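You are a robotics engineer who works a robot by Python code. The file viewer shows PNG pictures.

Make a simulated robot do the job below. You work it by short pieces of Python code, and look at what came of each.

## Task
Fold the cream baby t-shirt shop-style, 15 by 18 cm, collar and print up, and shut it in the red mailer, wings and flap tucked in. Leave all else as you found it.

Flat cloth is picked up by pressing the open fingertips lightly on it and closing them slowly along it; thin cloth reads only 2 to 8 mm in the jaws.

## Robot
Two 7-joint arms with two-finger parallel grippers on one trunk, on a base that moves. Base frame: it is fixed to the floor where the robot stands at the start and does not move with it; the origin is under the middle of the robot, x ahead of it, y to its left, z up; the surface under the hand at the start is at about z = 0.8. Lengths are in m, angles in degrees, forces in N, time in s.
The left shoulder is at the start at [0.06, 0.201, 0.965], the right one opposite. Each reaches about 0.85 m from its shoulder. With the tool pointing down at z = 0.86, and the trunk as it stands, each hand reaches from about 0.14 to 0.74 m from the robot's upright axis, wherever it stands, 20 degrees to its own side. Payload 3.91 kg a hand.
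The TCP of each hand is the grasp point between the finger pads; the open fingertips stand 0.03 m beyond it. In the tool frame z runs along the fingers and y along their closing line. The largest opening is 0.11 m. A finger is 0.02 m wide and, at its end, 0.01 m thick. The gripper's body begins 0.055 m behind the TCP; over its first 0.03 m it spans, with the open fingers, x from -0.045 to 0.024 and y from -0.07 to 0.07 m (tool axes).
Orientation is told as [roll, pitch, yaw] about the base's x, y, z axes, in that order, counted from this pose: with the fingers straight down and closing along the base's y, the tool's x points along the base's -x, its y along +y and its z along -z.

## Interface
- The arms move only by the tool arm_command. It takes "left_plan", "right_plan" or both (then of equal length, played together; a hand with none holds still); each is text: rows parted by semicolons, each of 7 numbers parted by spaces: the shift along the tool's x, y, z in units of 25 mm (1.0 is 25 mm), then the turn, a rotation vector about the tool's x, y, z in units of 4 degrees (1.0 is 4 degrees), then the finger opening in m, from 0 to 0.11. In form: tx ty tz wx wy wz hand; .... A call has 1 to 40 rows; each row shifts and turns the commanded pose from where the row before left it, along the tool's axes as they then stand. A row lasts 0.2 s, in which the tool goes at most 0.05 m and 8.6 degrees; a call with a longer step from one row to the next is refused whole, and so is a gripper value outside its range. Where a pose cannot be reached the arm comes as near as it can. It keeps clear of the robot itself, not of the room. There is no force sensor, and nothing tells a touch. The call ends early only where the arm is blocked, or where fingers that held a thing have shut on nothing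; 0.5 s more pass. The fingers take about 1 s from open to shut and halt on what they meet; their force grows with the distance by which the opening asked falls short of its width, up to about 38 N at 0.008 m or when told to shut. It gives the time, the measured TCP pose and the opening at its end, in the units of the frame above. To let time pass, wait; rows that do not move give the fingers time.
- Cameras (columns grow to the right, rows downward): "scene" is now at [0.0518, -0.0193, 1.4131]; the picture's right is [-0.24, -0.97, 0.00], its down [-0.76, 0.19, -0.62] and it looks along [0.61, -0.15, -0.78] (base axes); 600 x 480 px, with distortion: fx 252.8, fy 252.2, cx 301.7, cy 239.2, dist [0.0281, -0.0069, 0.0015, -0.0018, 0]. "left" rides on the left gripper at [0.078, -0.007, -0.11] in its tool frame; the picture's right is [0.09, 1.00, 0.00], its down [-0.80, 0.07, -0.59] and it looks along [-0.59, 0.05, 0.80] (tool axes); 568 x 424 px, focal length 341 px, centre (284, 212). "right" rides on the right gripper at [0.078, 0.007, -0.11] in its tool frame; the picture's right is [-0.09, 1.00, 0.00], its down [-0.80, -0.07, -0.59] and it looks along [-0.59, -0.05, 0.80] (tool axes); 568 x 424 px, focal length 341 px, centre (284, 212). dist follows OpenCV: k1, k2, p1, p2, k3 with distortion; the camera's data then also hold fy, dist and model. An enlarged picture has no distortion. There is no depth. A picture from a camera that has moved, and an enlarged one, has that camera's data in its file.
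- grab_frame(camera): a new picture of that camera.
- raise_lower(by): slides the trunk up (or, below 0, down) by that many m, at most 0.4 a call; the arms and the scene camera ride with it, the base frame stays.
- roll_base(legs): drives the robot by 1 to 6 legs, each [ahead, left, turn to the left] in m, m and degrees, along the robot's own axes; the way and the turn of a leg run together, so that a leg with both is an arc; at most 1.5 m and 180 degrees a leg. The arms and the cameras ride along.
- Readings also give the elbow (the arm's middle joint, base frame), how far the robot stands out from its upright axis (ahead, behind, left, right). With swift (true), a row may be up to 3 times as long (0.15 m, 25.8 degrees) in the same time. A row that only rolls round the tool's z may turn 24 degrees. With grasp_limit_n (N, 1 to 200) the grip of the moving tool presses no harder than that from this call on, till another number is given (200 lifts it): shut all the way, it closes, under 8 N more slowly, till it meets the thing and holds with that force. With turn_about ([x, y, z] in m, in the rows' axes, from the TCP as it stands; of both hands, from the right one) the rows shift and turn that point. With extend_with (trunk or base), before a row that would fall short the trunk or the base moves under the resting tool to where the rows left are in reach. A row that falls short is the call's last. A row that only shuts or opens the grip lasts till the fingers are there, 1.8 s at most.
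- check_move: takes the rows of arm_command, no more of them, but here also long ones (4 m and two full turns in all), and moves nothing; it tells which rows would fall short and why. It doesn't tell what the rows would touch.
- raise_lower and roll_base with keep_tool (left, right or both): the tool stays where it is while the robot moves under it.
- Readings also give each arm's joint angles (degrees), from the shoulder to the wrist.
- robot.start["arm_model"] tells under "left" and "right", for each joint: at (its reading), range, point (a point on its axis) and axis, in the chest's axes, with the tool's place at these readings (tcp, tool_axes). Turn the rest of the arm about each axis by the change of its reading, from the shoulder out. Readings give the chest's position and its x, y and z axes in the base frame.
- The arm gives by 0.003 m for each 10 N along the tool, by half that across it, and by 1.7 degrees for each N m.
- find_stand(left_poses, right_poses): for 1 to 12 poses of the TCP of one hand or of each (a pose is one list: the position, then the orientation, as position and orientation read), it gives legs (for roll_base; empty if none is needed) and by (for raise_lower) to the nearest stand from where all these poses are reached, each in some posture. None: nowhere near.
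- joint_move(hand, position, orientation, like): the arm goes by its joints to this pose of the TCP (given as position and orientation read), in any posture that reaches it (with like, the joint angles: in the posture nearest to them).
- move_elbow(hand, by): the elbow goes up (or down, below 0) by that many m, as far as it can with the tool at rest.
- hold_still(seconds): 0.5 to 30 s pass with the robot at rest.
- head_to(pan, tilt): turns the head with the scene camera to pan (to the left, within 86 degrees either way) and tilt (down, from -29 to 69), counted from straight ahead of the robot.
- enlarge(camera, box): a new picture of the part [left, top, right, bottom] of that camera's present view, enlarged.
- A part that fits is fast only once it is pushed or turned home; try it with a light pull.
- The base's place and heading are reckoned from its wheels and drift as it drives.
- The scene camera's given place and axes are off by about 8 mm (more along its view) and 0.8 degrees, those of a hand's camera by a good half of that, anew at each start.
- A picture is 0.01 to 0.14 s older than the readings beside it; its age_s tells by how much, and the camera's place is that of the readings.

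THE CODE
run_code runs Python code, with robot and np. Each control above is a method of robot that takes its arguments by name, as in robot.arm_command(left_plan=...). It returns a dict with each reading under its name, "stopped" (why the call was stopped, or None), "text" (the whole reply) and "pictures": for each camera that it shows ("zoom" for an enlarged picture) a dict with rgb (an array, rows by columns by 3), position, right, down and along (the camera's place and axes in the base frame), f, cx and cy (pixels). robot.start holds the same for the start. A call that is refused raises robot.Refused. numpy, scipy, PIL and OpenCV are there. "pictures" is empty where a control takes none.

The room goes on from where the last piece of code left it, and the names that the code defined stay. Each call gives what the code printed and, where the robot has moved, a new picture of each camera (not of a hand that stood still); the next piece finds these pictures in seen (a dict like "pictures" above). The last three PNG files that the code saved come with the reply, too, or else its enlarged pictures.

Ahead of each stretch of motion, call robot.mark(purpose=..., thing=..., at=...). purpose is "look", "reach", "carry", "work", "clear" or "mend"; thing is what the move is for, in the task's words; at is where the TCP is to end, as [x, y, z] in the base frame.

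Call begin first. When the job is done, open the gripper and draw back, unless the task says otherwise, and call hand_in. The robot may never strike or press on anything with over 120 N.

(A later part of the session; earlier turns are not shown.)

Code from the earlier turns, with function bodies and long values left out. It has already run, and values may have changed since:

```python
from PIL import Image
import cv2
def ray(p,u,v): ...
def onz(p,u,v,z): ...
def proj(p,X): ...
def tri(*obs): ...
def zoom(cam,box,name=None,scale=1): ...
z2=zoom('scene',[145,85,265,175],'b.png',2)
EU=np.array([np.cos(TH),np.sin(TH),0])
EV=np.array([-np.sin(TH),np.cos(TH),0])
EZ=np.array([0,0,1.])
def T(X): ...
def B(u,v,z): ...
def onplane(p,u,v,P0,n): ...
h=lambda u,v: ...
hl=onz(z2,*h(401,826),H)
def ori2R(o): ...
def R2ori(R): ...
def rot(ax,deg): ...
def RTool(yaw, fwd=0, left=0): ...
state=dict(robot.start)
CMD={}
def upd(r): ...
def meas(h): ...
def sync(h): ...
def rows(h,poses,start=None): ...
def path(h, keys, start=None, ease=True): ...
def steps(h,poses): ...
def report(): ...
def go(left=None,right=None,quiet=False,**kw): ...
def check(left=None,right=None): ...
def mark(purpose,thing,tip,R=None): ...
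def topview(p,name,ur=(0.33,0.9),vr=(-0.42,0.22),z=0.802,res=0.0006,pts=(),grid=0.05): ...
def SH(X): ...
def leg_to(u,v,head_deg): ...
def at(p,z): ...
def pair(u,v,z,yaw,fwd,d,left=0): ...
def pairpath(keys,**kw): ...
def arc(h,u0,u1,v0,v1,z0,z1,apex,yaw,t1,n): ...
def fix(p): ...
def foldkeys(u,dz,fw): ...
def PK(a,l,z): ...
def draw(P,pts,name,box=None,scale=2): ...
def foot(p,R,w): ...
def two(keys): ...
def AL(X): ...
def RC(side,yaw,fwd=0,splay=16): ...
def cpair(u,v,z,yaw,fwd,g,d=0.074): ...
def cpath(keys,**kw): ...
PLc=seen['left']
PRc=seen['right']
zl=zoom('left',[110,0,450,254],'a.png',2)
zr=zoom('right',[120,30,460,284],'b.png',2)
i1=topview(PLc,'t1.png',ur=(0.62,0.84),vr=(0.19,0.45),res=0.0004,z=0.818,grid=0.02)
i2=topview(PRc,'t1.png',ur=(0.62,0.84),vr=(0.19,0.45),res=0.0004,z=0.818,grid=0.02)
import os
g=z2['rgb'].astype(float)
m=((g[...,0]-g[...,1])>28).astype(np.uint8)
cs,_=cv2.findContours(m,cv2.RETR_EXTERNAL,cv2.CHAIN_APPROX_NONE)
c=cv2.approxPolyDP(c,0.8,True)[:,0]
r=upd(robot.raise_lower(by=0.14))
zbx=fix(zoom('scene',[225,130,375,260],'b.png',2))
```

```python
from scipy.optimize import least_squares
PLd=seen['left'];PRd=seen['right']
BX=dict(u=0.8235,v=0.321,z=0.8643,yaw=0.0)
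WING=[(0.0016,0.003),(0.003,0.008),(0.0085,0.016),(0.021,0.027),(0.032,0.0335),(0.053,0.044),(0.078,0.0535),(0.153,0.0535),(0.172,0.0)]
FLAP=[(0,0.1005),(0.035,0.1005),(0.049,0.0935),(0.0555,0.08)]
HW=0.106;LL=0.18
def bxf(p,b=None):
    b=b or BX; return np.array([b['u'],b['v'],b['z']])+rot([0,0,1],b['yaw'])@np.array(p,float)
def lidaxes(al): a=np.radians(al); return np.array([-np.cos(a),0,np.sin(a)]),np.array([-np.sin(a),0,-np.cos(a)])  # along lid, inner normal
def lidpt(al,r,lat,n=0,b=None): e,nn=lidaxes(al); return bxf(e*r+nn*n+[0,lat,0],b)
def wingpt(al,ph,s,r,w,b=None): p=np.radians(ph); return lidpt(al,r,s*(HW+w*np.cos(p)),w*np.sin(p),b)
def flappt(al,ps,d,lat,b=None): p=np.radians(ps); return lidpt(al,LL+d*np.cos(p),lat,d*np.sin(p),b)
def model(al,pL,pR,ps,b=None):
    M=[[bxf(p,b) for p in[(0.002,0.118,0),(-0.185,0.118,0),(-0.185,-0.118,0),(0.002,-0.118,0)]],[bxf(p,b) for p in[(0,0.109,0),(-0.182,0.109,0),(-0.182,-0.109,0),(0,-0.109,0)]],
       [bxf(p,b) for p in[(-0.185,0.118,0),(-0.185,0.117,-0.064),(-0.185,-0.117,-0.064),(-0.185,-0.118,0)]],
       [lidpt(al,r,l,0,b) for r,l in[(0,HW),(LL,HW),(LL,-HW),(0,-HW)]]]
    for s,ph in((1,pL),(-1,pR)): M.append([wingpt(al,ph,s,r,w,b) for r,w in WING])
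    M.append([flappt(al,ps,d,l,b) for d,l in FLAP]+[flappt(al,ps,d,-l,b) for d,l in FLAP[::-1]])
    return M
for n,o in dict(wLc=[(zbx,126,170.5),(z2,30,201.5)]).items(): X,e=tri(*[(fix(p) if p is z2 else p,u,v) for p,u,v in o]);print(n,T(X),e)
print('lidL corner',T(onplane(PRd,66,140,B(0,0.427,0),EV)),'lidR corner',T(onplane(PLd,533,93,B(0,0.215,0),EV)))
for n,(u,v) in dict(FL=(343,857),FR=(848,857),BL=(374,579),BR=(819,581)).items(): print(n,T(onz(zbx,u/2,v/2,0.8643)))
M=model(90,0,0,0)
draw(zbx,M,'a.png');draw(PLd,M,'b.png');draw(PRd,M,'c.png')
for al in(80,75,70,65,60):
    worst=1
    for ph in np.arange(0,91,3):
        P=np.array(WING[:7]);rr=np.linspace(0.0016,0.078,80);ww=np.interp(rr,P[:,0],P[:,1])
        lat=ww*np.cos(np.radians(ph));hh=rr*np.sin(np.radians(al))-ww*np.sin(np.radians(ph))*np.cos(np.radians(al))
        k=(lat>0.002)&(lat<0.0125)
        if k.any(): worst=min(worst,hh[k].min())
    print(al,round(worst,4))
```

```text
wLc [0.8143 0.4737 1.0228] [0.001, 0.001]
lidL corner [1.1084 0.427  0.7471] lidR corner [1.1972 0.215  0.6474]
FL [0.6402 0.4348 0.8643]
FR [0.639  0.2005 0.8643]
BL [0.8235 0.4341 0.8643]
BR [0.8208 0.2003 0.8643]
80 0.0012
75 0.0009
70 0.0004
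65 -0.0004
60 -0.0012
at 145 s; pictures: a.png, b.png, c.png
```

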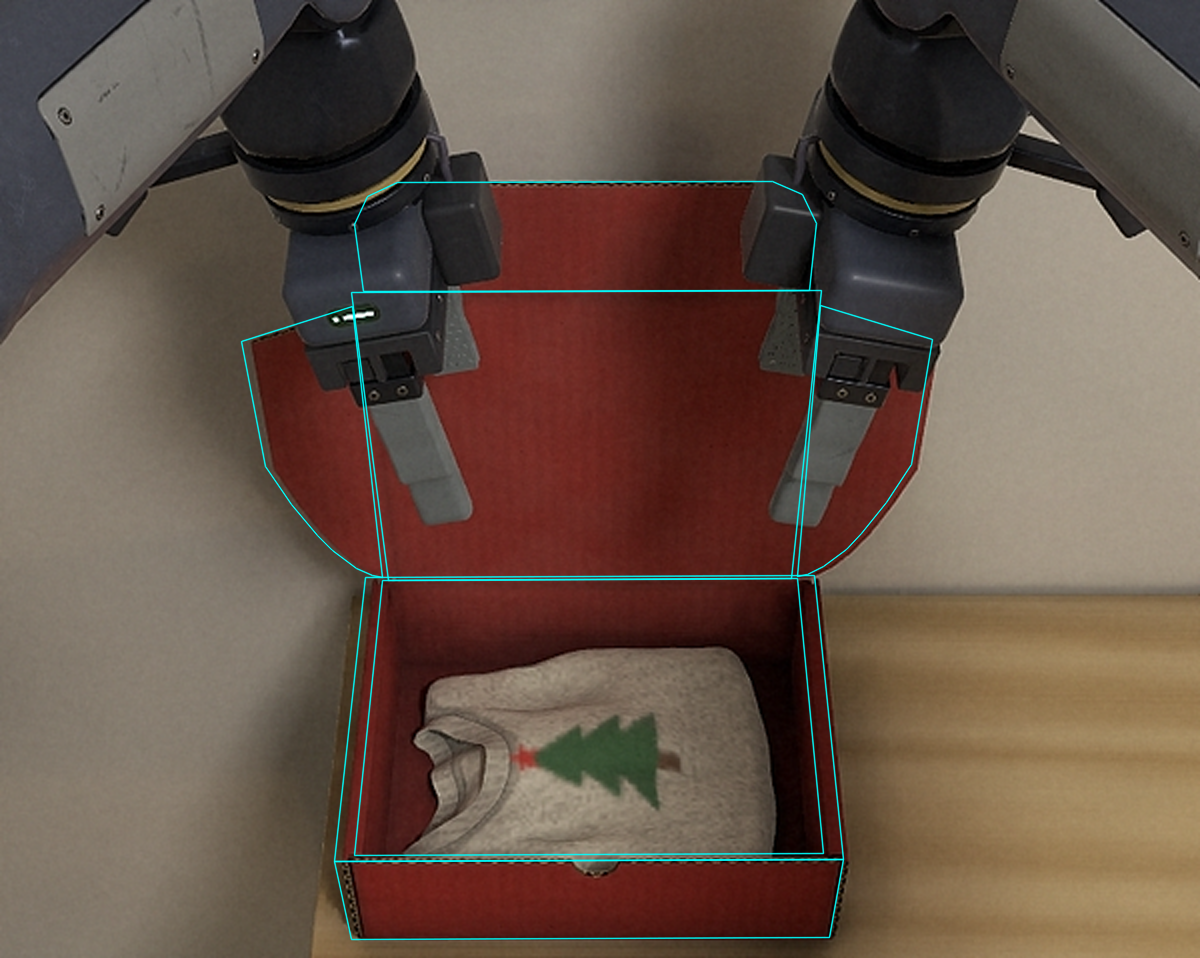

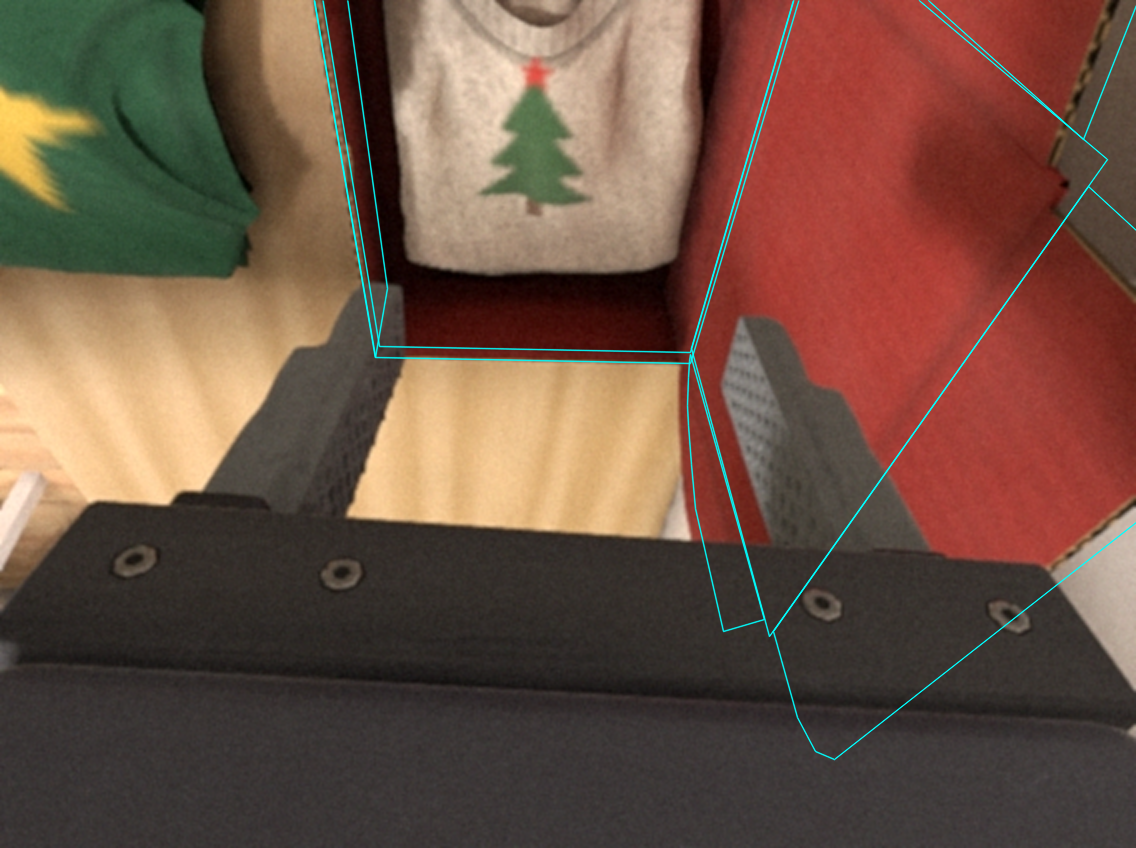

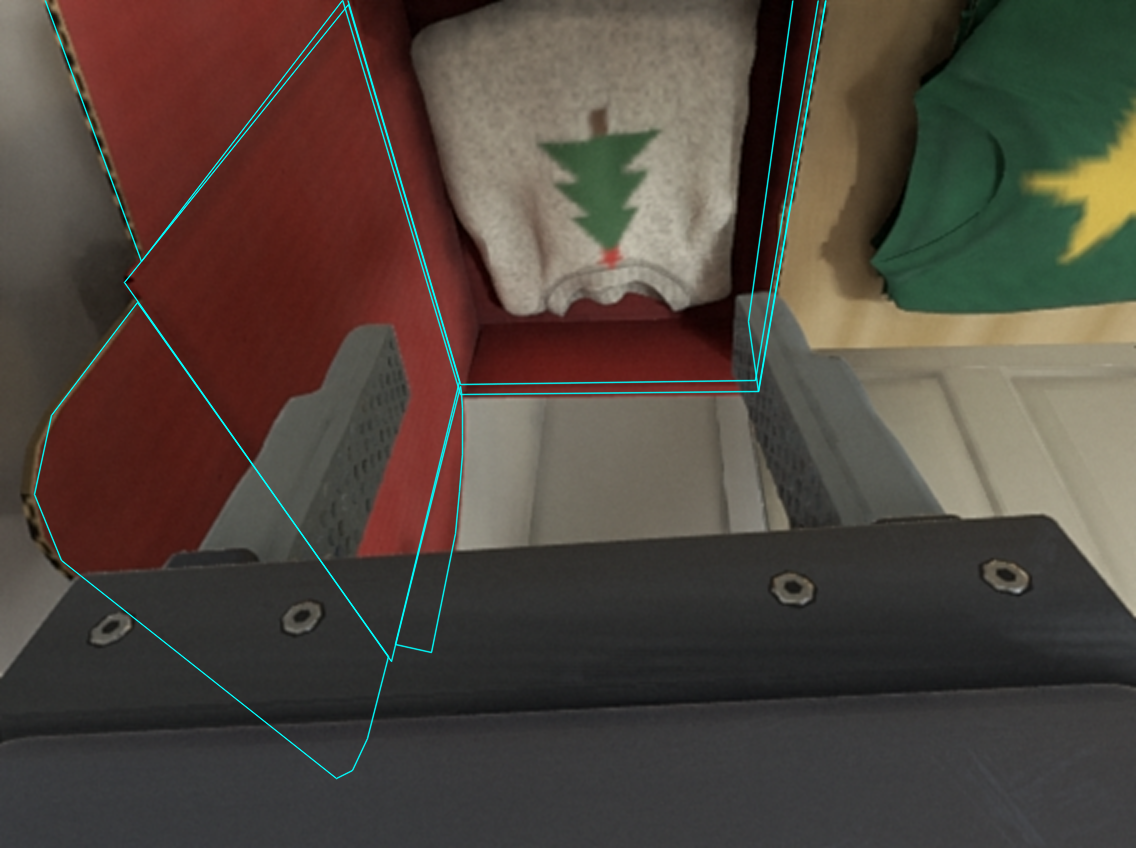

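```python
BX.update(u=0.8225,v=0.319)
def forkR(al,ph,s,lean=15,b=None):
    b=b or BX; e,nn=lidaxes(al); p=np.radians(ph); w=np.array([0,s,0])*np.cos(p)+nn*np.sin(p); l=np.radians(lean)
    z=-(e*np.cos(l)+w*np.sin(l)); x=w*np.cos(l)-e*np.sin(l)
    return rot([0,0,1],b['yaw'])@np.stack([x,np.cross(z,x),z],1)
def fork(al,ph,s,g,r=0.132,w=0.034,lean=15): return wingpt(al,ph,s,r,w)-0.0015*lidaxes(al)[1]*np.cos(np.radians(ph)),forkR(al,ph,s,lean),g
P={}
for h_,s in(('left',1),('right',-1)):
    P[h_]=path(h_,[(5,[0.755,BX['v']+s*0.135,1.046],forkR(76,0,s),0.076),(4,[0.803,BX['v']+s*0.146,1.036],forkR(70,0,s),0.076),(4,[0.806,BX['v']+s*0.140,0.990],forkR(70,0,s),0.076)])
check(P['left'],P['right'])
mark('reach','wings of the red mailer',*P['left'][-1][:2])
r=go(P['left'],P['right'])
zbx=fix(zoom('scene',[225,130,375,260],'b.png',2))
```

```text
L (13, np.float64(0.0232), np.float64(2.5))
R (13, np.float64(0.016), np.float64(2.46))
every row is in reach
t 147.7
left tip [0.8059 0.4599 0.9918] err [-0.0001  0.0009  0.0018] rot err [-0.1  0.1  0.2] grip 0.0759 q [1.9, 61.3, 13.7, 41.4, -19.6, 59.5, -85.7] elbow [0.42 0.58 1.25]
right tip [0.806  0.1788 0.9917] err [ 0.     -0.0002  0.0017] rot err [0.  0.  0.2] grip 0.0765 q [5.4, 63.8, 28.7, 40.5, -35.0, 62.1, -80.4] elbow [0.43 0.04 1.24]
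at 148 s; pictures: scene, right, left, b.png
```

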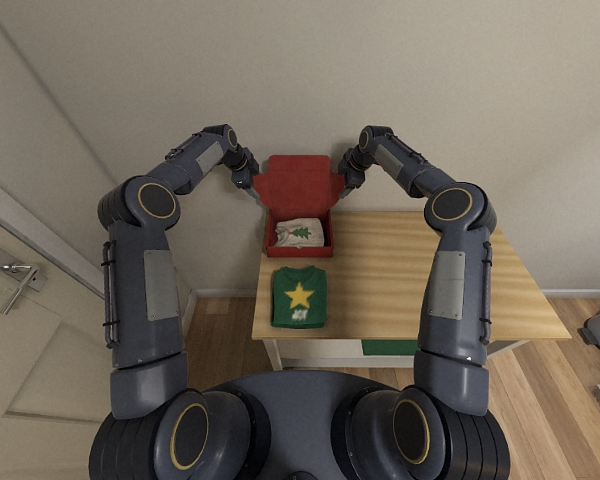

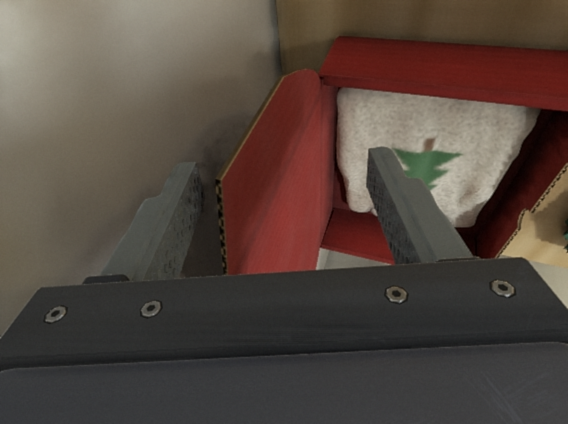

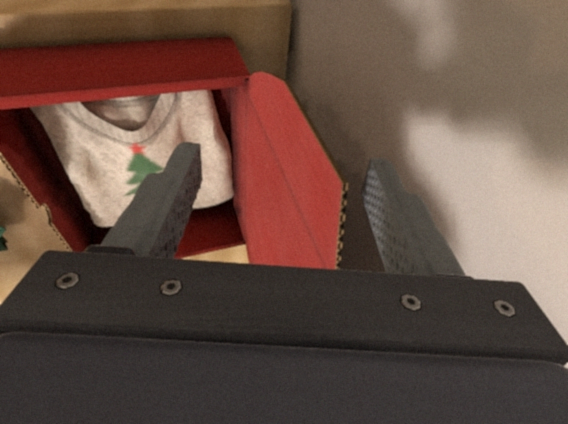

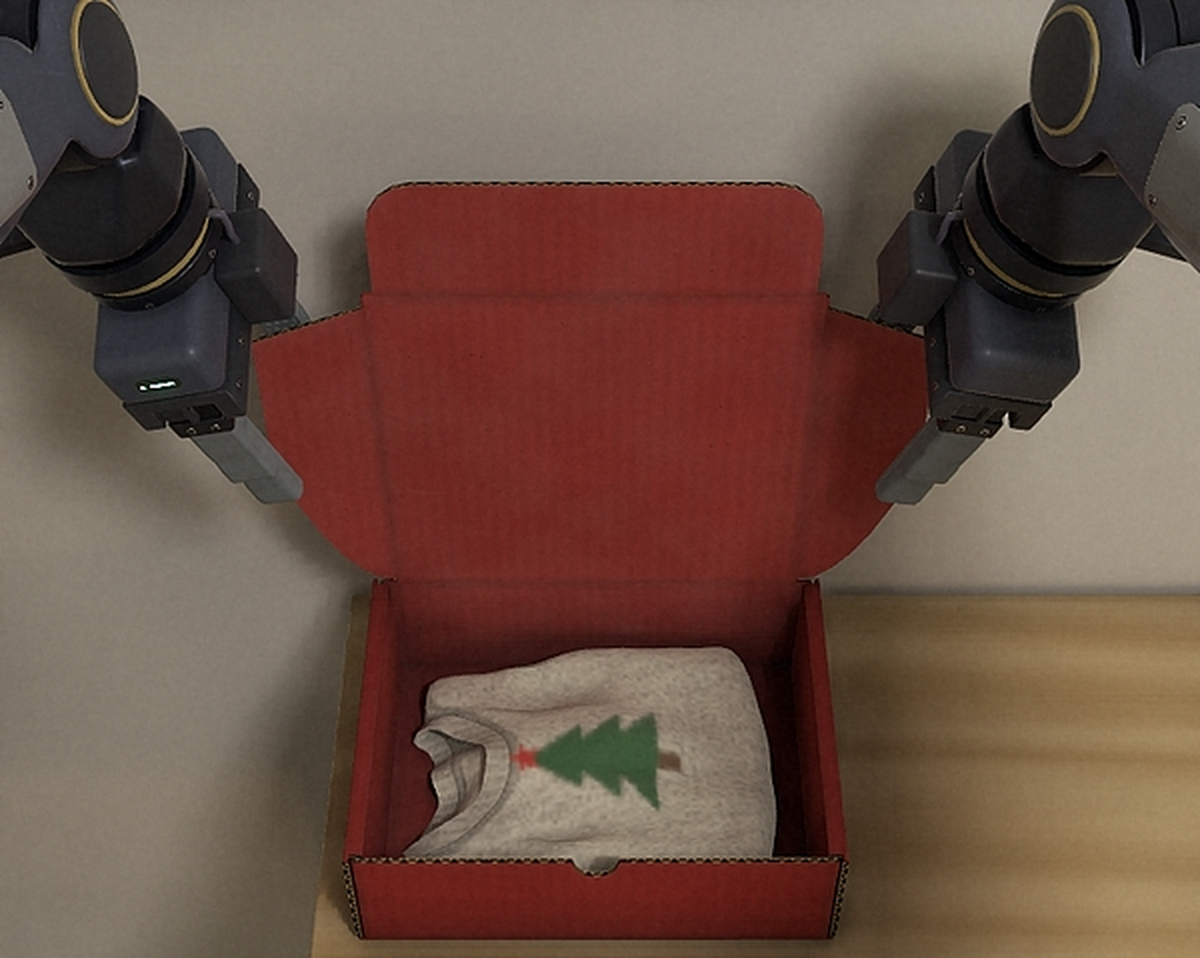

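```python
print('wL',T(onplane(seen['left'],346,183,B(0,0.4785,0),EV)),'wR',T(onplane(seen['right'],219,180,B(0,0.1595,0),EV)))
print('wL2',T(onplane(seen['left'],346,183,B(0,0,1.0173),EZ)),'wR2',T(onplane(seen['right'],219,180,B(0,0,1.0173),EZ)))
P={h_:path(h_,[(9,*fork(75,0,s,0.009))]) for h_,s in(('left',1),('right',-1))}
mark('work','wings of the red mailer',*P['left'][-1][:2])
r=go(P['left'],P['right'])
zbx=fix(zoom('scene',[225,140,375,270]))
draw(zbx,model(75,0,0,0),'b.png')
```

```text
wL [0.8188 0.4785 1.0199] wR [0.8205 0.1595 1.0206]
wL2 [0.8208 0.4753 1.0173] wR2 [0.8231 0.1635 1.0173]
t 149.6
left tip [0.79   0.4597 0.9936] err [0.0002 0.0007 0.0014] rot err [-0.1  0.   0.2] grip 0.0097 q [1.4, 61.5, 13.5, 39.5, -18.9, 65.8, -84.9] elbow [0.42 0.58 1.25]
right tip [0.7905 0.1794 0.9941] err [0.0007 0.0004 0.0019] rot err [0.  0.1 0.2] grip 0.0095 q [4.5, 64.3, 28.6, 37.8, -33.7, 68.8, -80.1] elbow [0.43 0.04 1.23]
at 150 s; pictures: scene, right, left, b.png
```

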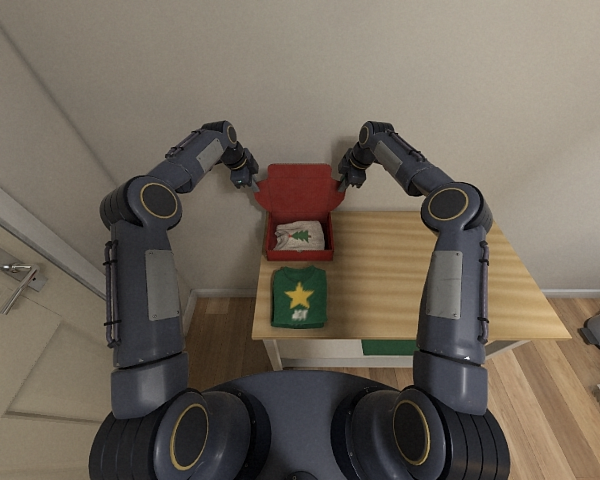

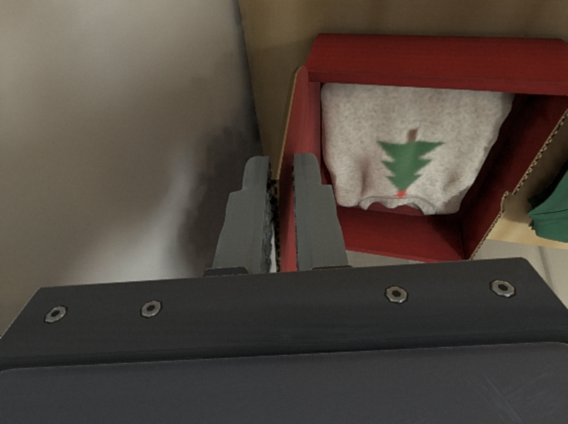

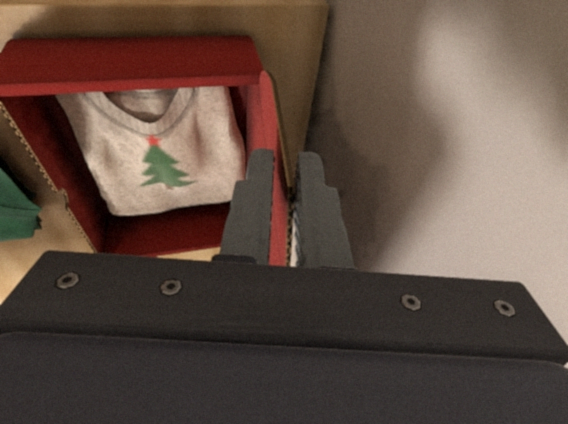

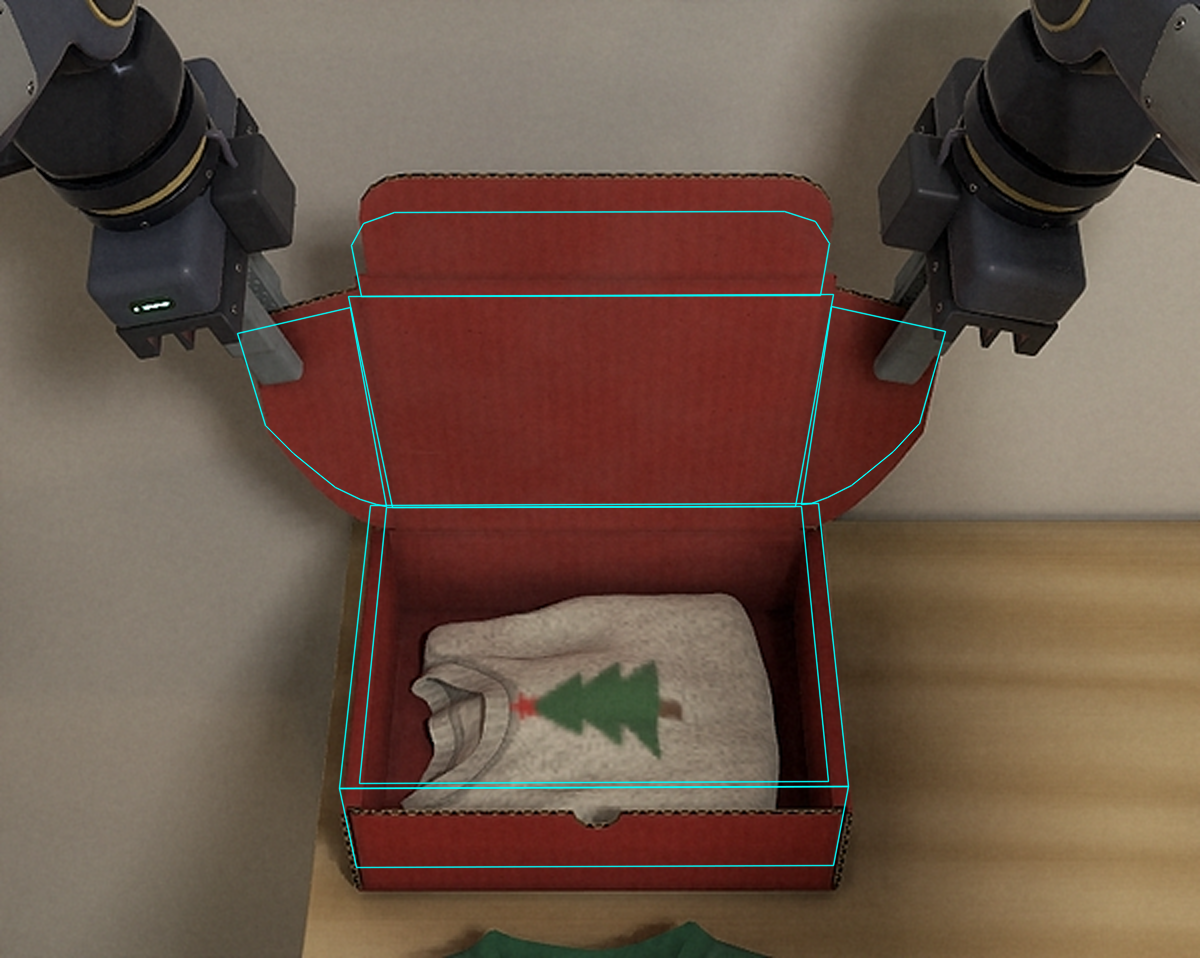

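```python
def fitbox(obs,x0,free):
    names=list(x0)
    def res(x):
        d=dict(x0); d.update(zip(free,x)); b=dict(u=d['u'],v=d['v'],z=0.8643,yaw=d['yaw']); out=[]
        for P,f,uv in obs:
            X=B(*f(d,b)); dist=np.linalg.norm(X-P['position']); out+=list((proj(P,X)-np.array(uv))*dist/P['f']*1000)
        return out
    s=least_squares(res,[x0[k] for k in free],x_scale=[0.01 if k in'uv' else 5 for k in free]); d=dict(x0); d.update(zip(free,s.x)); print({k:round(float(v),4) for k,v in d.items()},np.round(s.fun,1)); return d
h2=lambda u,v:(u/2,v/2)
obs=[(zbx,lambda d,b:bxf((-0.184,0.1175,0),b),h2(342,809)),(zbx,lambda d,b:bxf((-0.184,-0.1175,0),b),h2(853,809)),(zbx,lambda d,b:bxf((-0.184,0.1165,-0.064),b),h2(358,890)),(zbx,lambda d,b:bxf((-0.184,-0.1165,-0.064),b),h2(837,890)),
 (zbx,lambda d,b:lidpt(d['al'],LL,HW,0,b),h2(355,275)),(zbx,lambda d,b:lidpt(d['al'],LL,-HW,0,b),h2(838,275)),(zbx,lambda d,b:flappt(d['al'],0,0.0555,0,b),h2(597,177))]
d=fitbox(obs,dict(u=0.81,v=0.319,yaw=0,al=82),['u','v','yaw','al'])
b=dict(u=d['u'],v=0.319,z=0.8643,yaw=0)
M=model(d['al'],0,0,0,b)
draw(zbx,M,'a.png');draw(seen['left'],M,'b.png');draw(seen['right'],M,'c.png')
```

```text
{'u': 0.8079, 'v': 0.3159, 'yaw': -0.3276, 'al': 82.3437} [-0.3  0.6  0.   0.8  0.1 -0.8  0.3 -0.6 -0.  -0.1  0.3 -0.  -0.5  0.1]
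at 150 s; pictures: a.png, b.png, c.png
```

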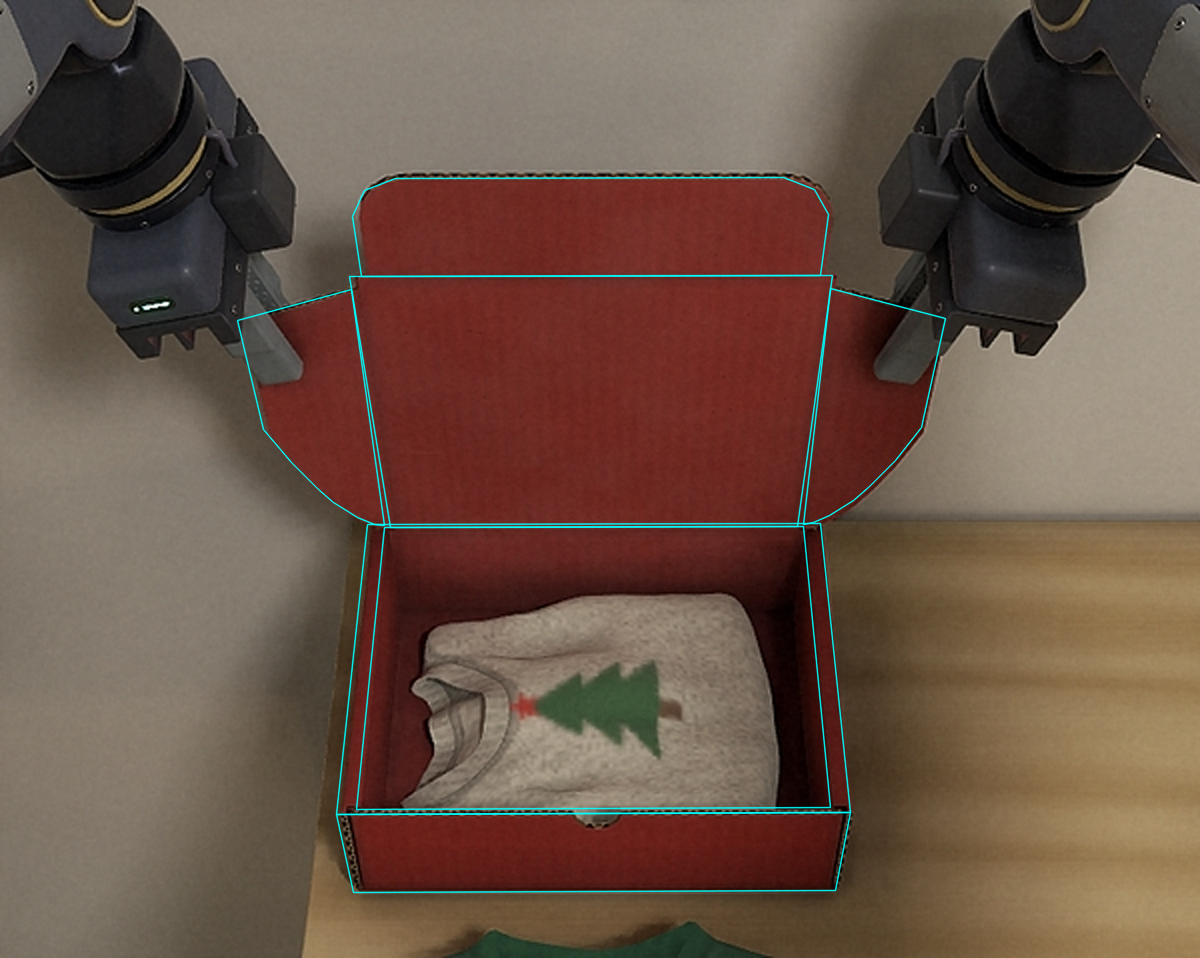

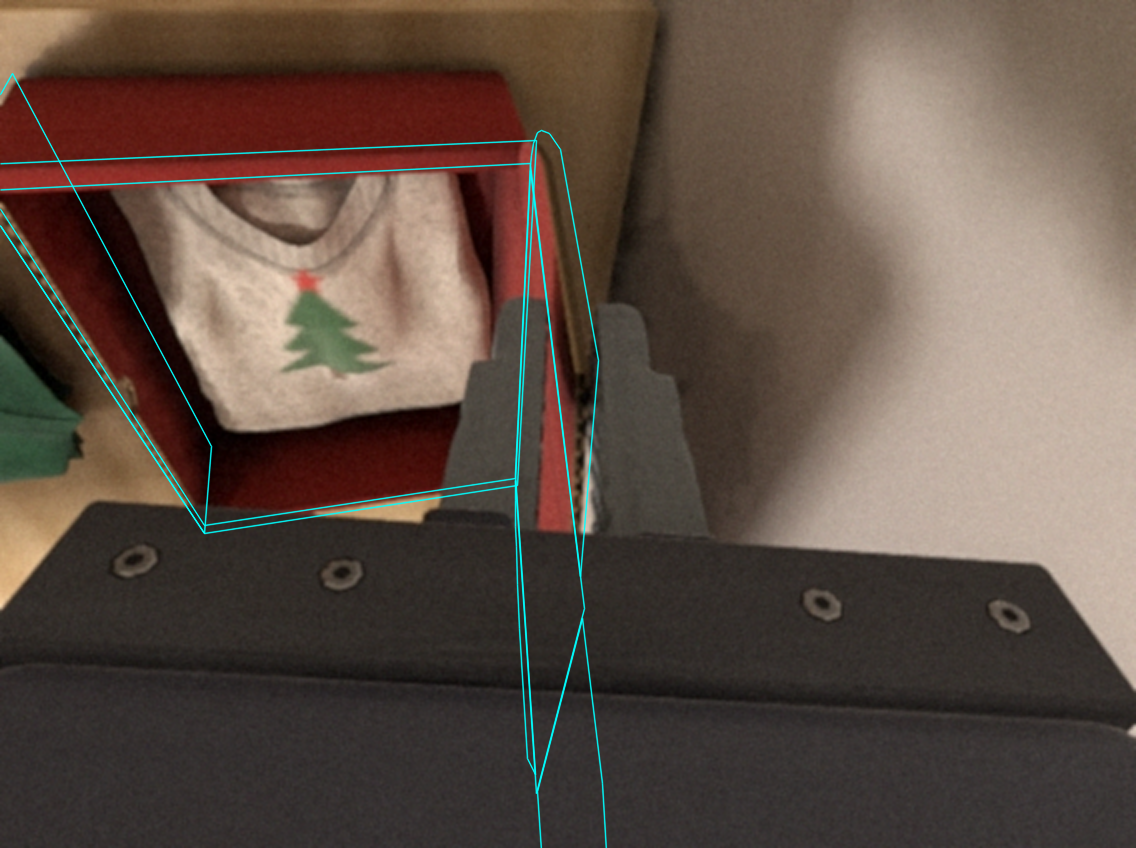

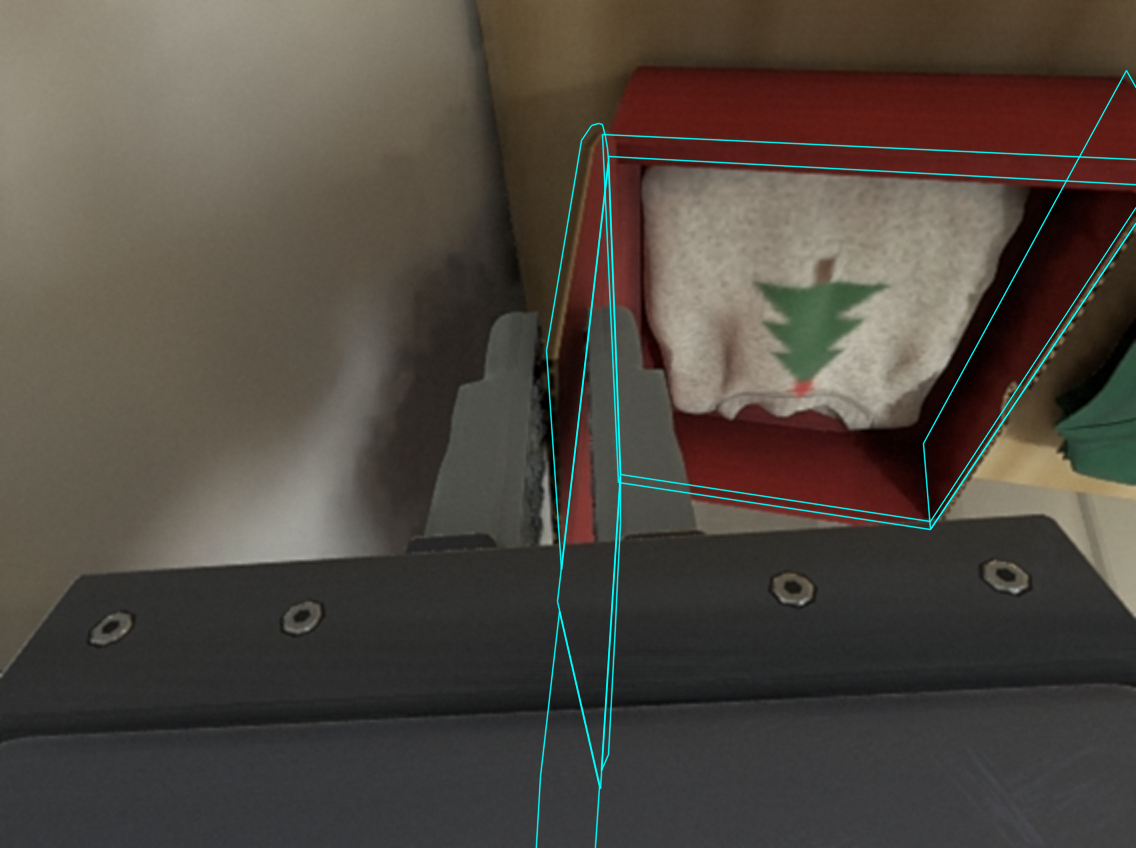

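```python
def ease(s): return 0.5*(0.5-0.5*np.cos(np.pi*s))+0.5*s
def wingseq(s,a0,a1,p0,p1,n,g=0.0): return [fork(a0+(a1-a0)*ease(i/n),p0+(p1-p0)*ease(i/n),s,g) for i in range(1,n+1)]
roll={h_:wingseq(s,75,72,0,93,16) for h_,s in(('left',1),('right',-1))}
low={h_:wingseq(s,72,35,93,91,12) for h_,s in(('left',1),('right',-1))}
check(roll['left']+low['left'],roll['right']+low['right'])
```

```text
L (28, np.float64(0.0114), np.float64(7.45))
R (28, np.float64(0.0114), np.float64(7.45))
every row is in reach
at 150 s; pictures: scene
```

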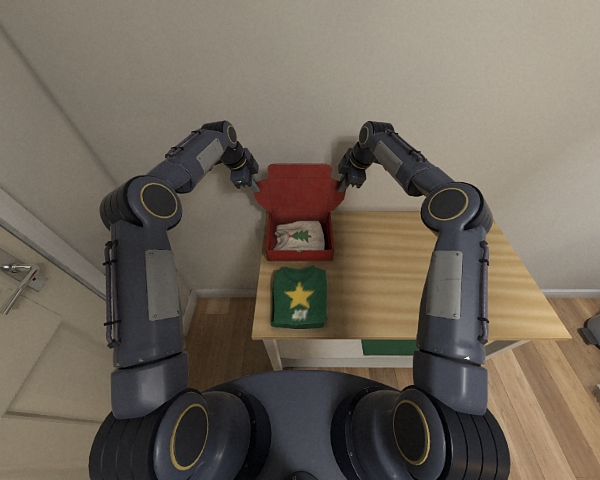

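```python
mark('work','wings of the red mailer',*roll['left'][-1][:2])
r=go([(CMD['left'][0],CMD['left'][1],0.0)],[(CMD['right'][0],CMD['right'][1],0.0)],grasp_limit_n=14)
zbx=fix(zoom('scene',[225,140,375,270]));draw(zbx,model(75,0,0,0),'a.png')
if 0.0005<state['left_grip_width']<0.005 and 0.0005<state['right_grip_width']<0.005:
    r=go(roll['left'],roll['right'])
    zbx=fix(zoom('scene',[225,140,375,270]));draw(zbx,model(72,93,93,0),'b.png')
```

```text
t 151.2
left tip [0.7893 0.4597 0.9938] err [-0.0005  0.0007  0.0016] rot err [-0.1  0.2  0.2] grip 0.0024 q [1.4, 61.6, 13.5, 39.2, -18.8, 66.2, -84.9] elbow [0.42 0.58 1.25]
right tip [0.79   0.1796 0.9942] err [0.0003 0.0006 0.002 ] rot err [0.  0.2 0.2] grip 0.0024 q [4.4, 64.3, 28.6, 37.7, -33.7, 69.0, -80.2] elbow [0.43 0.04 1.23]
t 155.1
left tip [0.7485 0.422  0.9813] err [-0.0009 -0.0012  0.002 ] rot err [ 0.1 -0.  -0.4] grip 0.0026 q [-30.2, 52.3, -29.2, 77.5, -9.1, 25.7, 21.4] elbow [0.36 0.46 1.35]
right tip [0.7493 0.2158 0.9816] err [-0.0001  0.001   0.0023] rot err [0.  0.2 0.6] grip 0.0025 q [-21.4, 50.4, -12.1, 76.3, -34.3, 29.8, 38.7] elbow [0.37 0.13 1.34]
at 155 s; pictures: scene, right, left, a.png, b.png
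```

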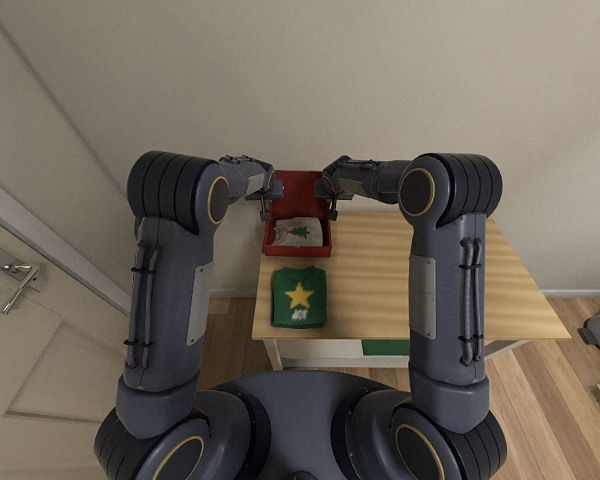

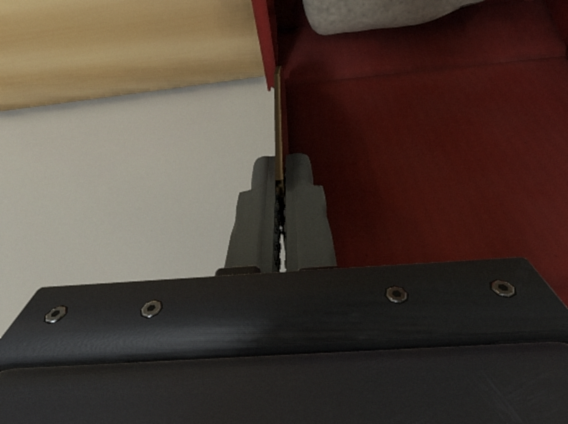

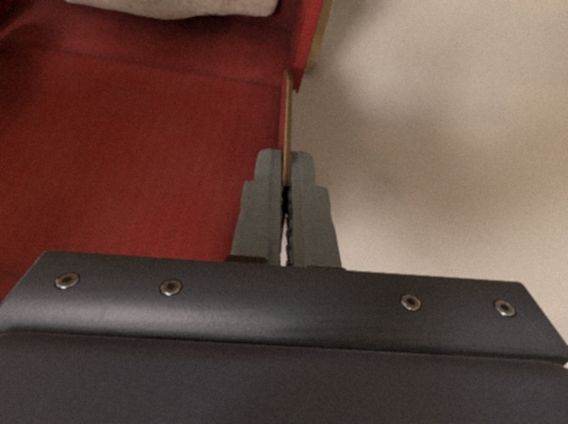

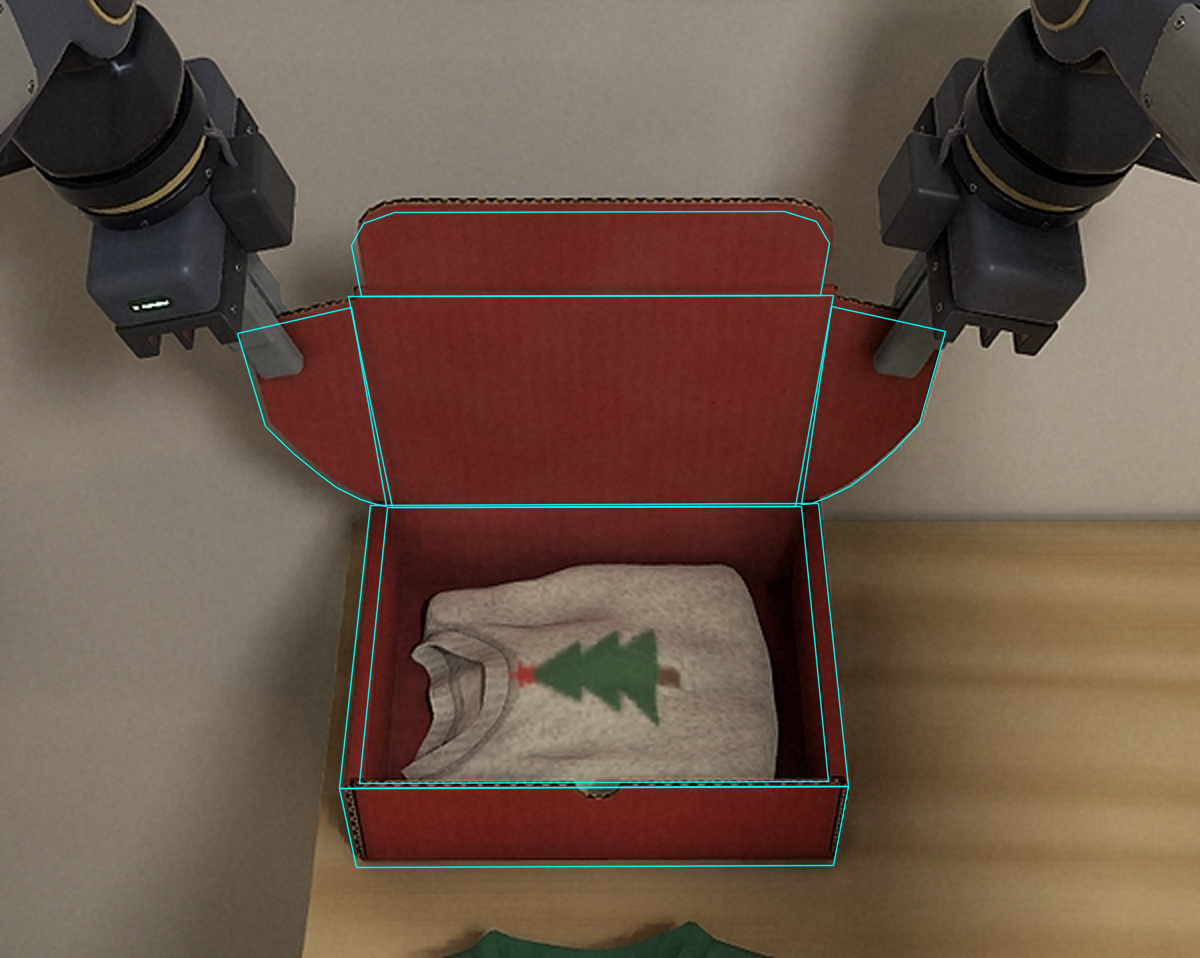

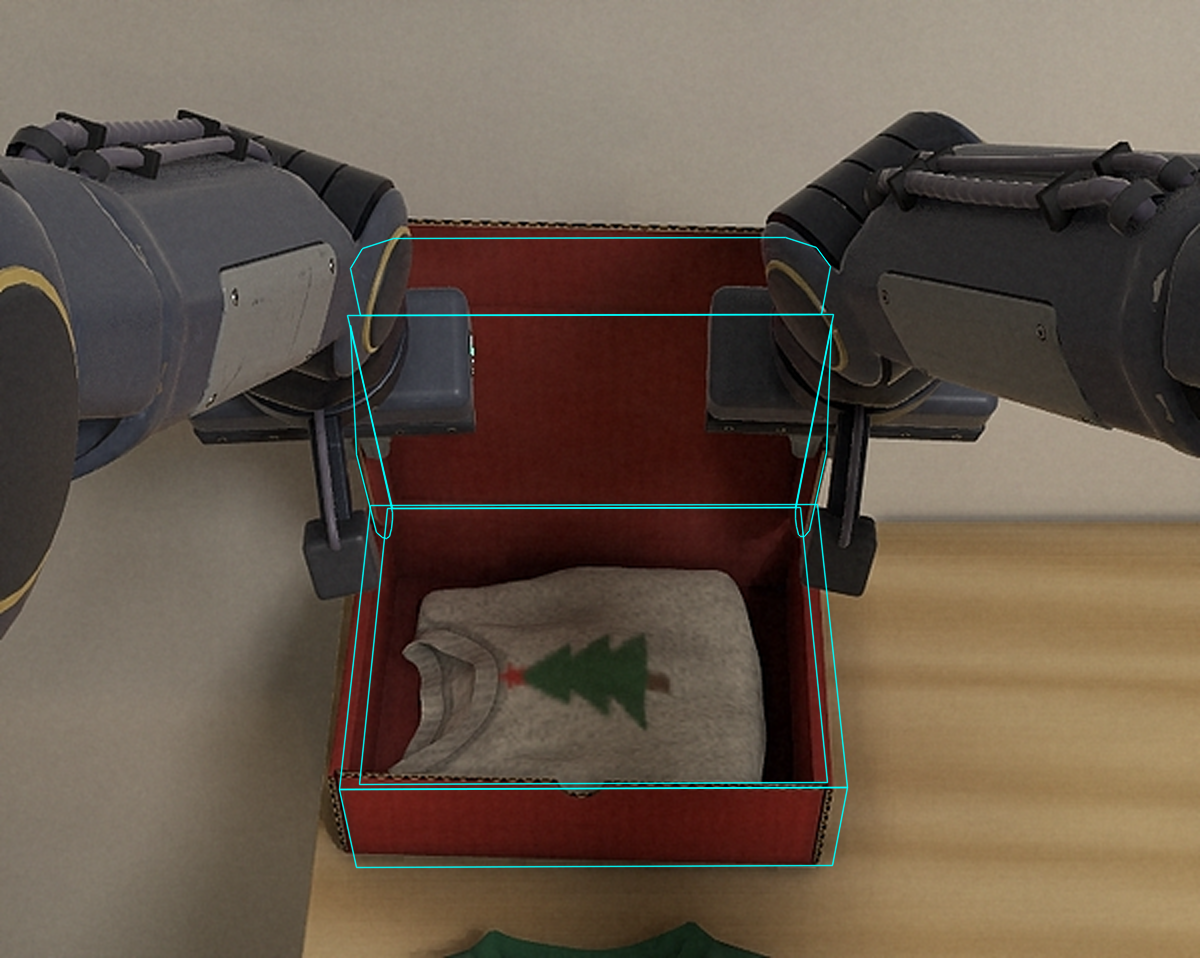

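```python
BX.update(u=0.8235)
low={h_:wingseq(s,72,33,93,91,13) for h_,s in(('left',1),('right',-1))}
mark('work','lid of the red mailer',*low['left'][-1][:2])
r=go(low['left'],low['right'])
zbx=fix(zoom('scene',[225,165,375,295],'a.png',2));draw(zbx,model(33,91,91,0),'b.png')
```

```text
t 159.2
left tip [0.6936 0.4243 0.9101] err [-0.0007 -0.0001  0.0024] rot err [ 0.1 -0.3 -0.4] grip 0.0026 q [-21.0, 63.1, -16.2, 109.6, 16.2, -61.4, -8.2] elbow [0.41 0.47 1.29]
right tip [0.6943 0.216  0.9118] err [0.     0.0024 0.0041] rot err [-0.2  0.3  0.4] grip 0.0025 q [-61.6, 100.9, -69.5, 108.8, 8.7, -43.5, 65.1] elbow [0.28 0.41 1.14]
at 159 s; pictures: scene, right, left, a.png, b.png
```

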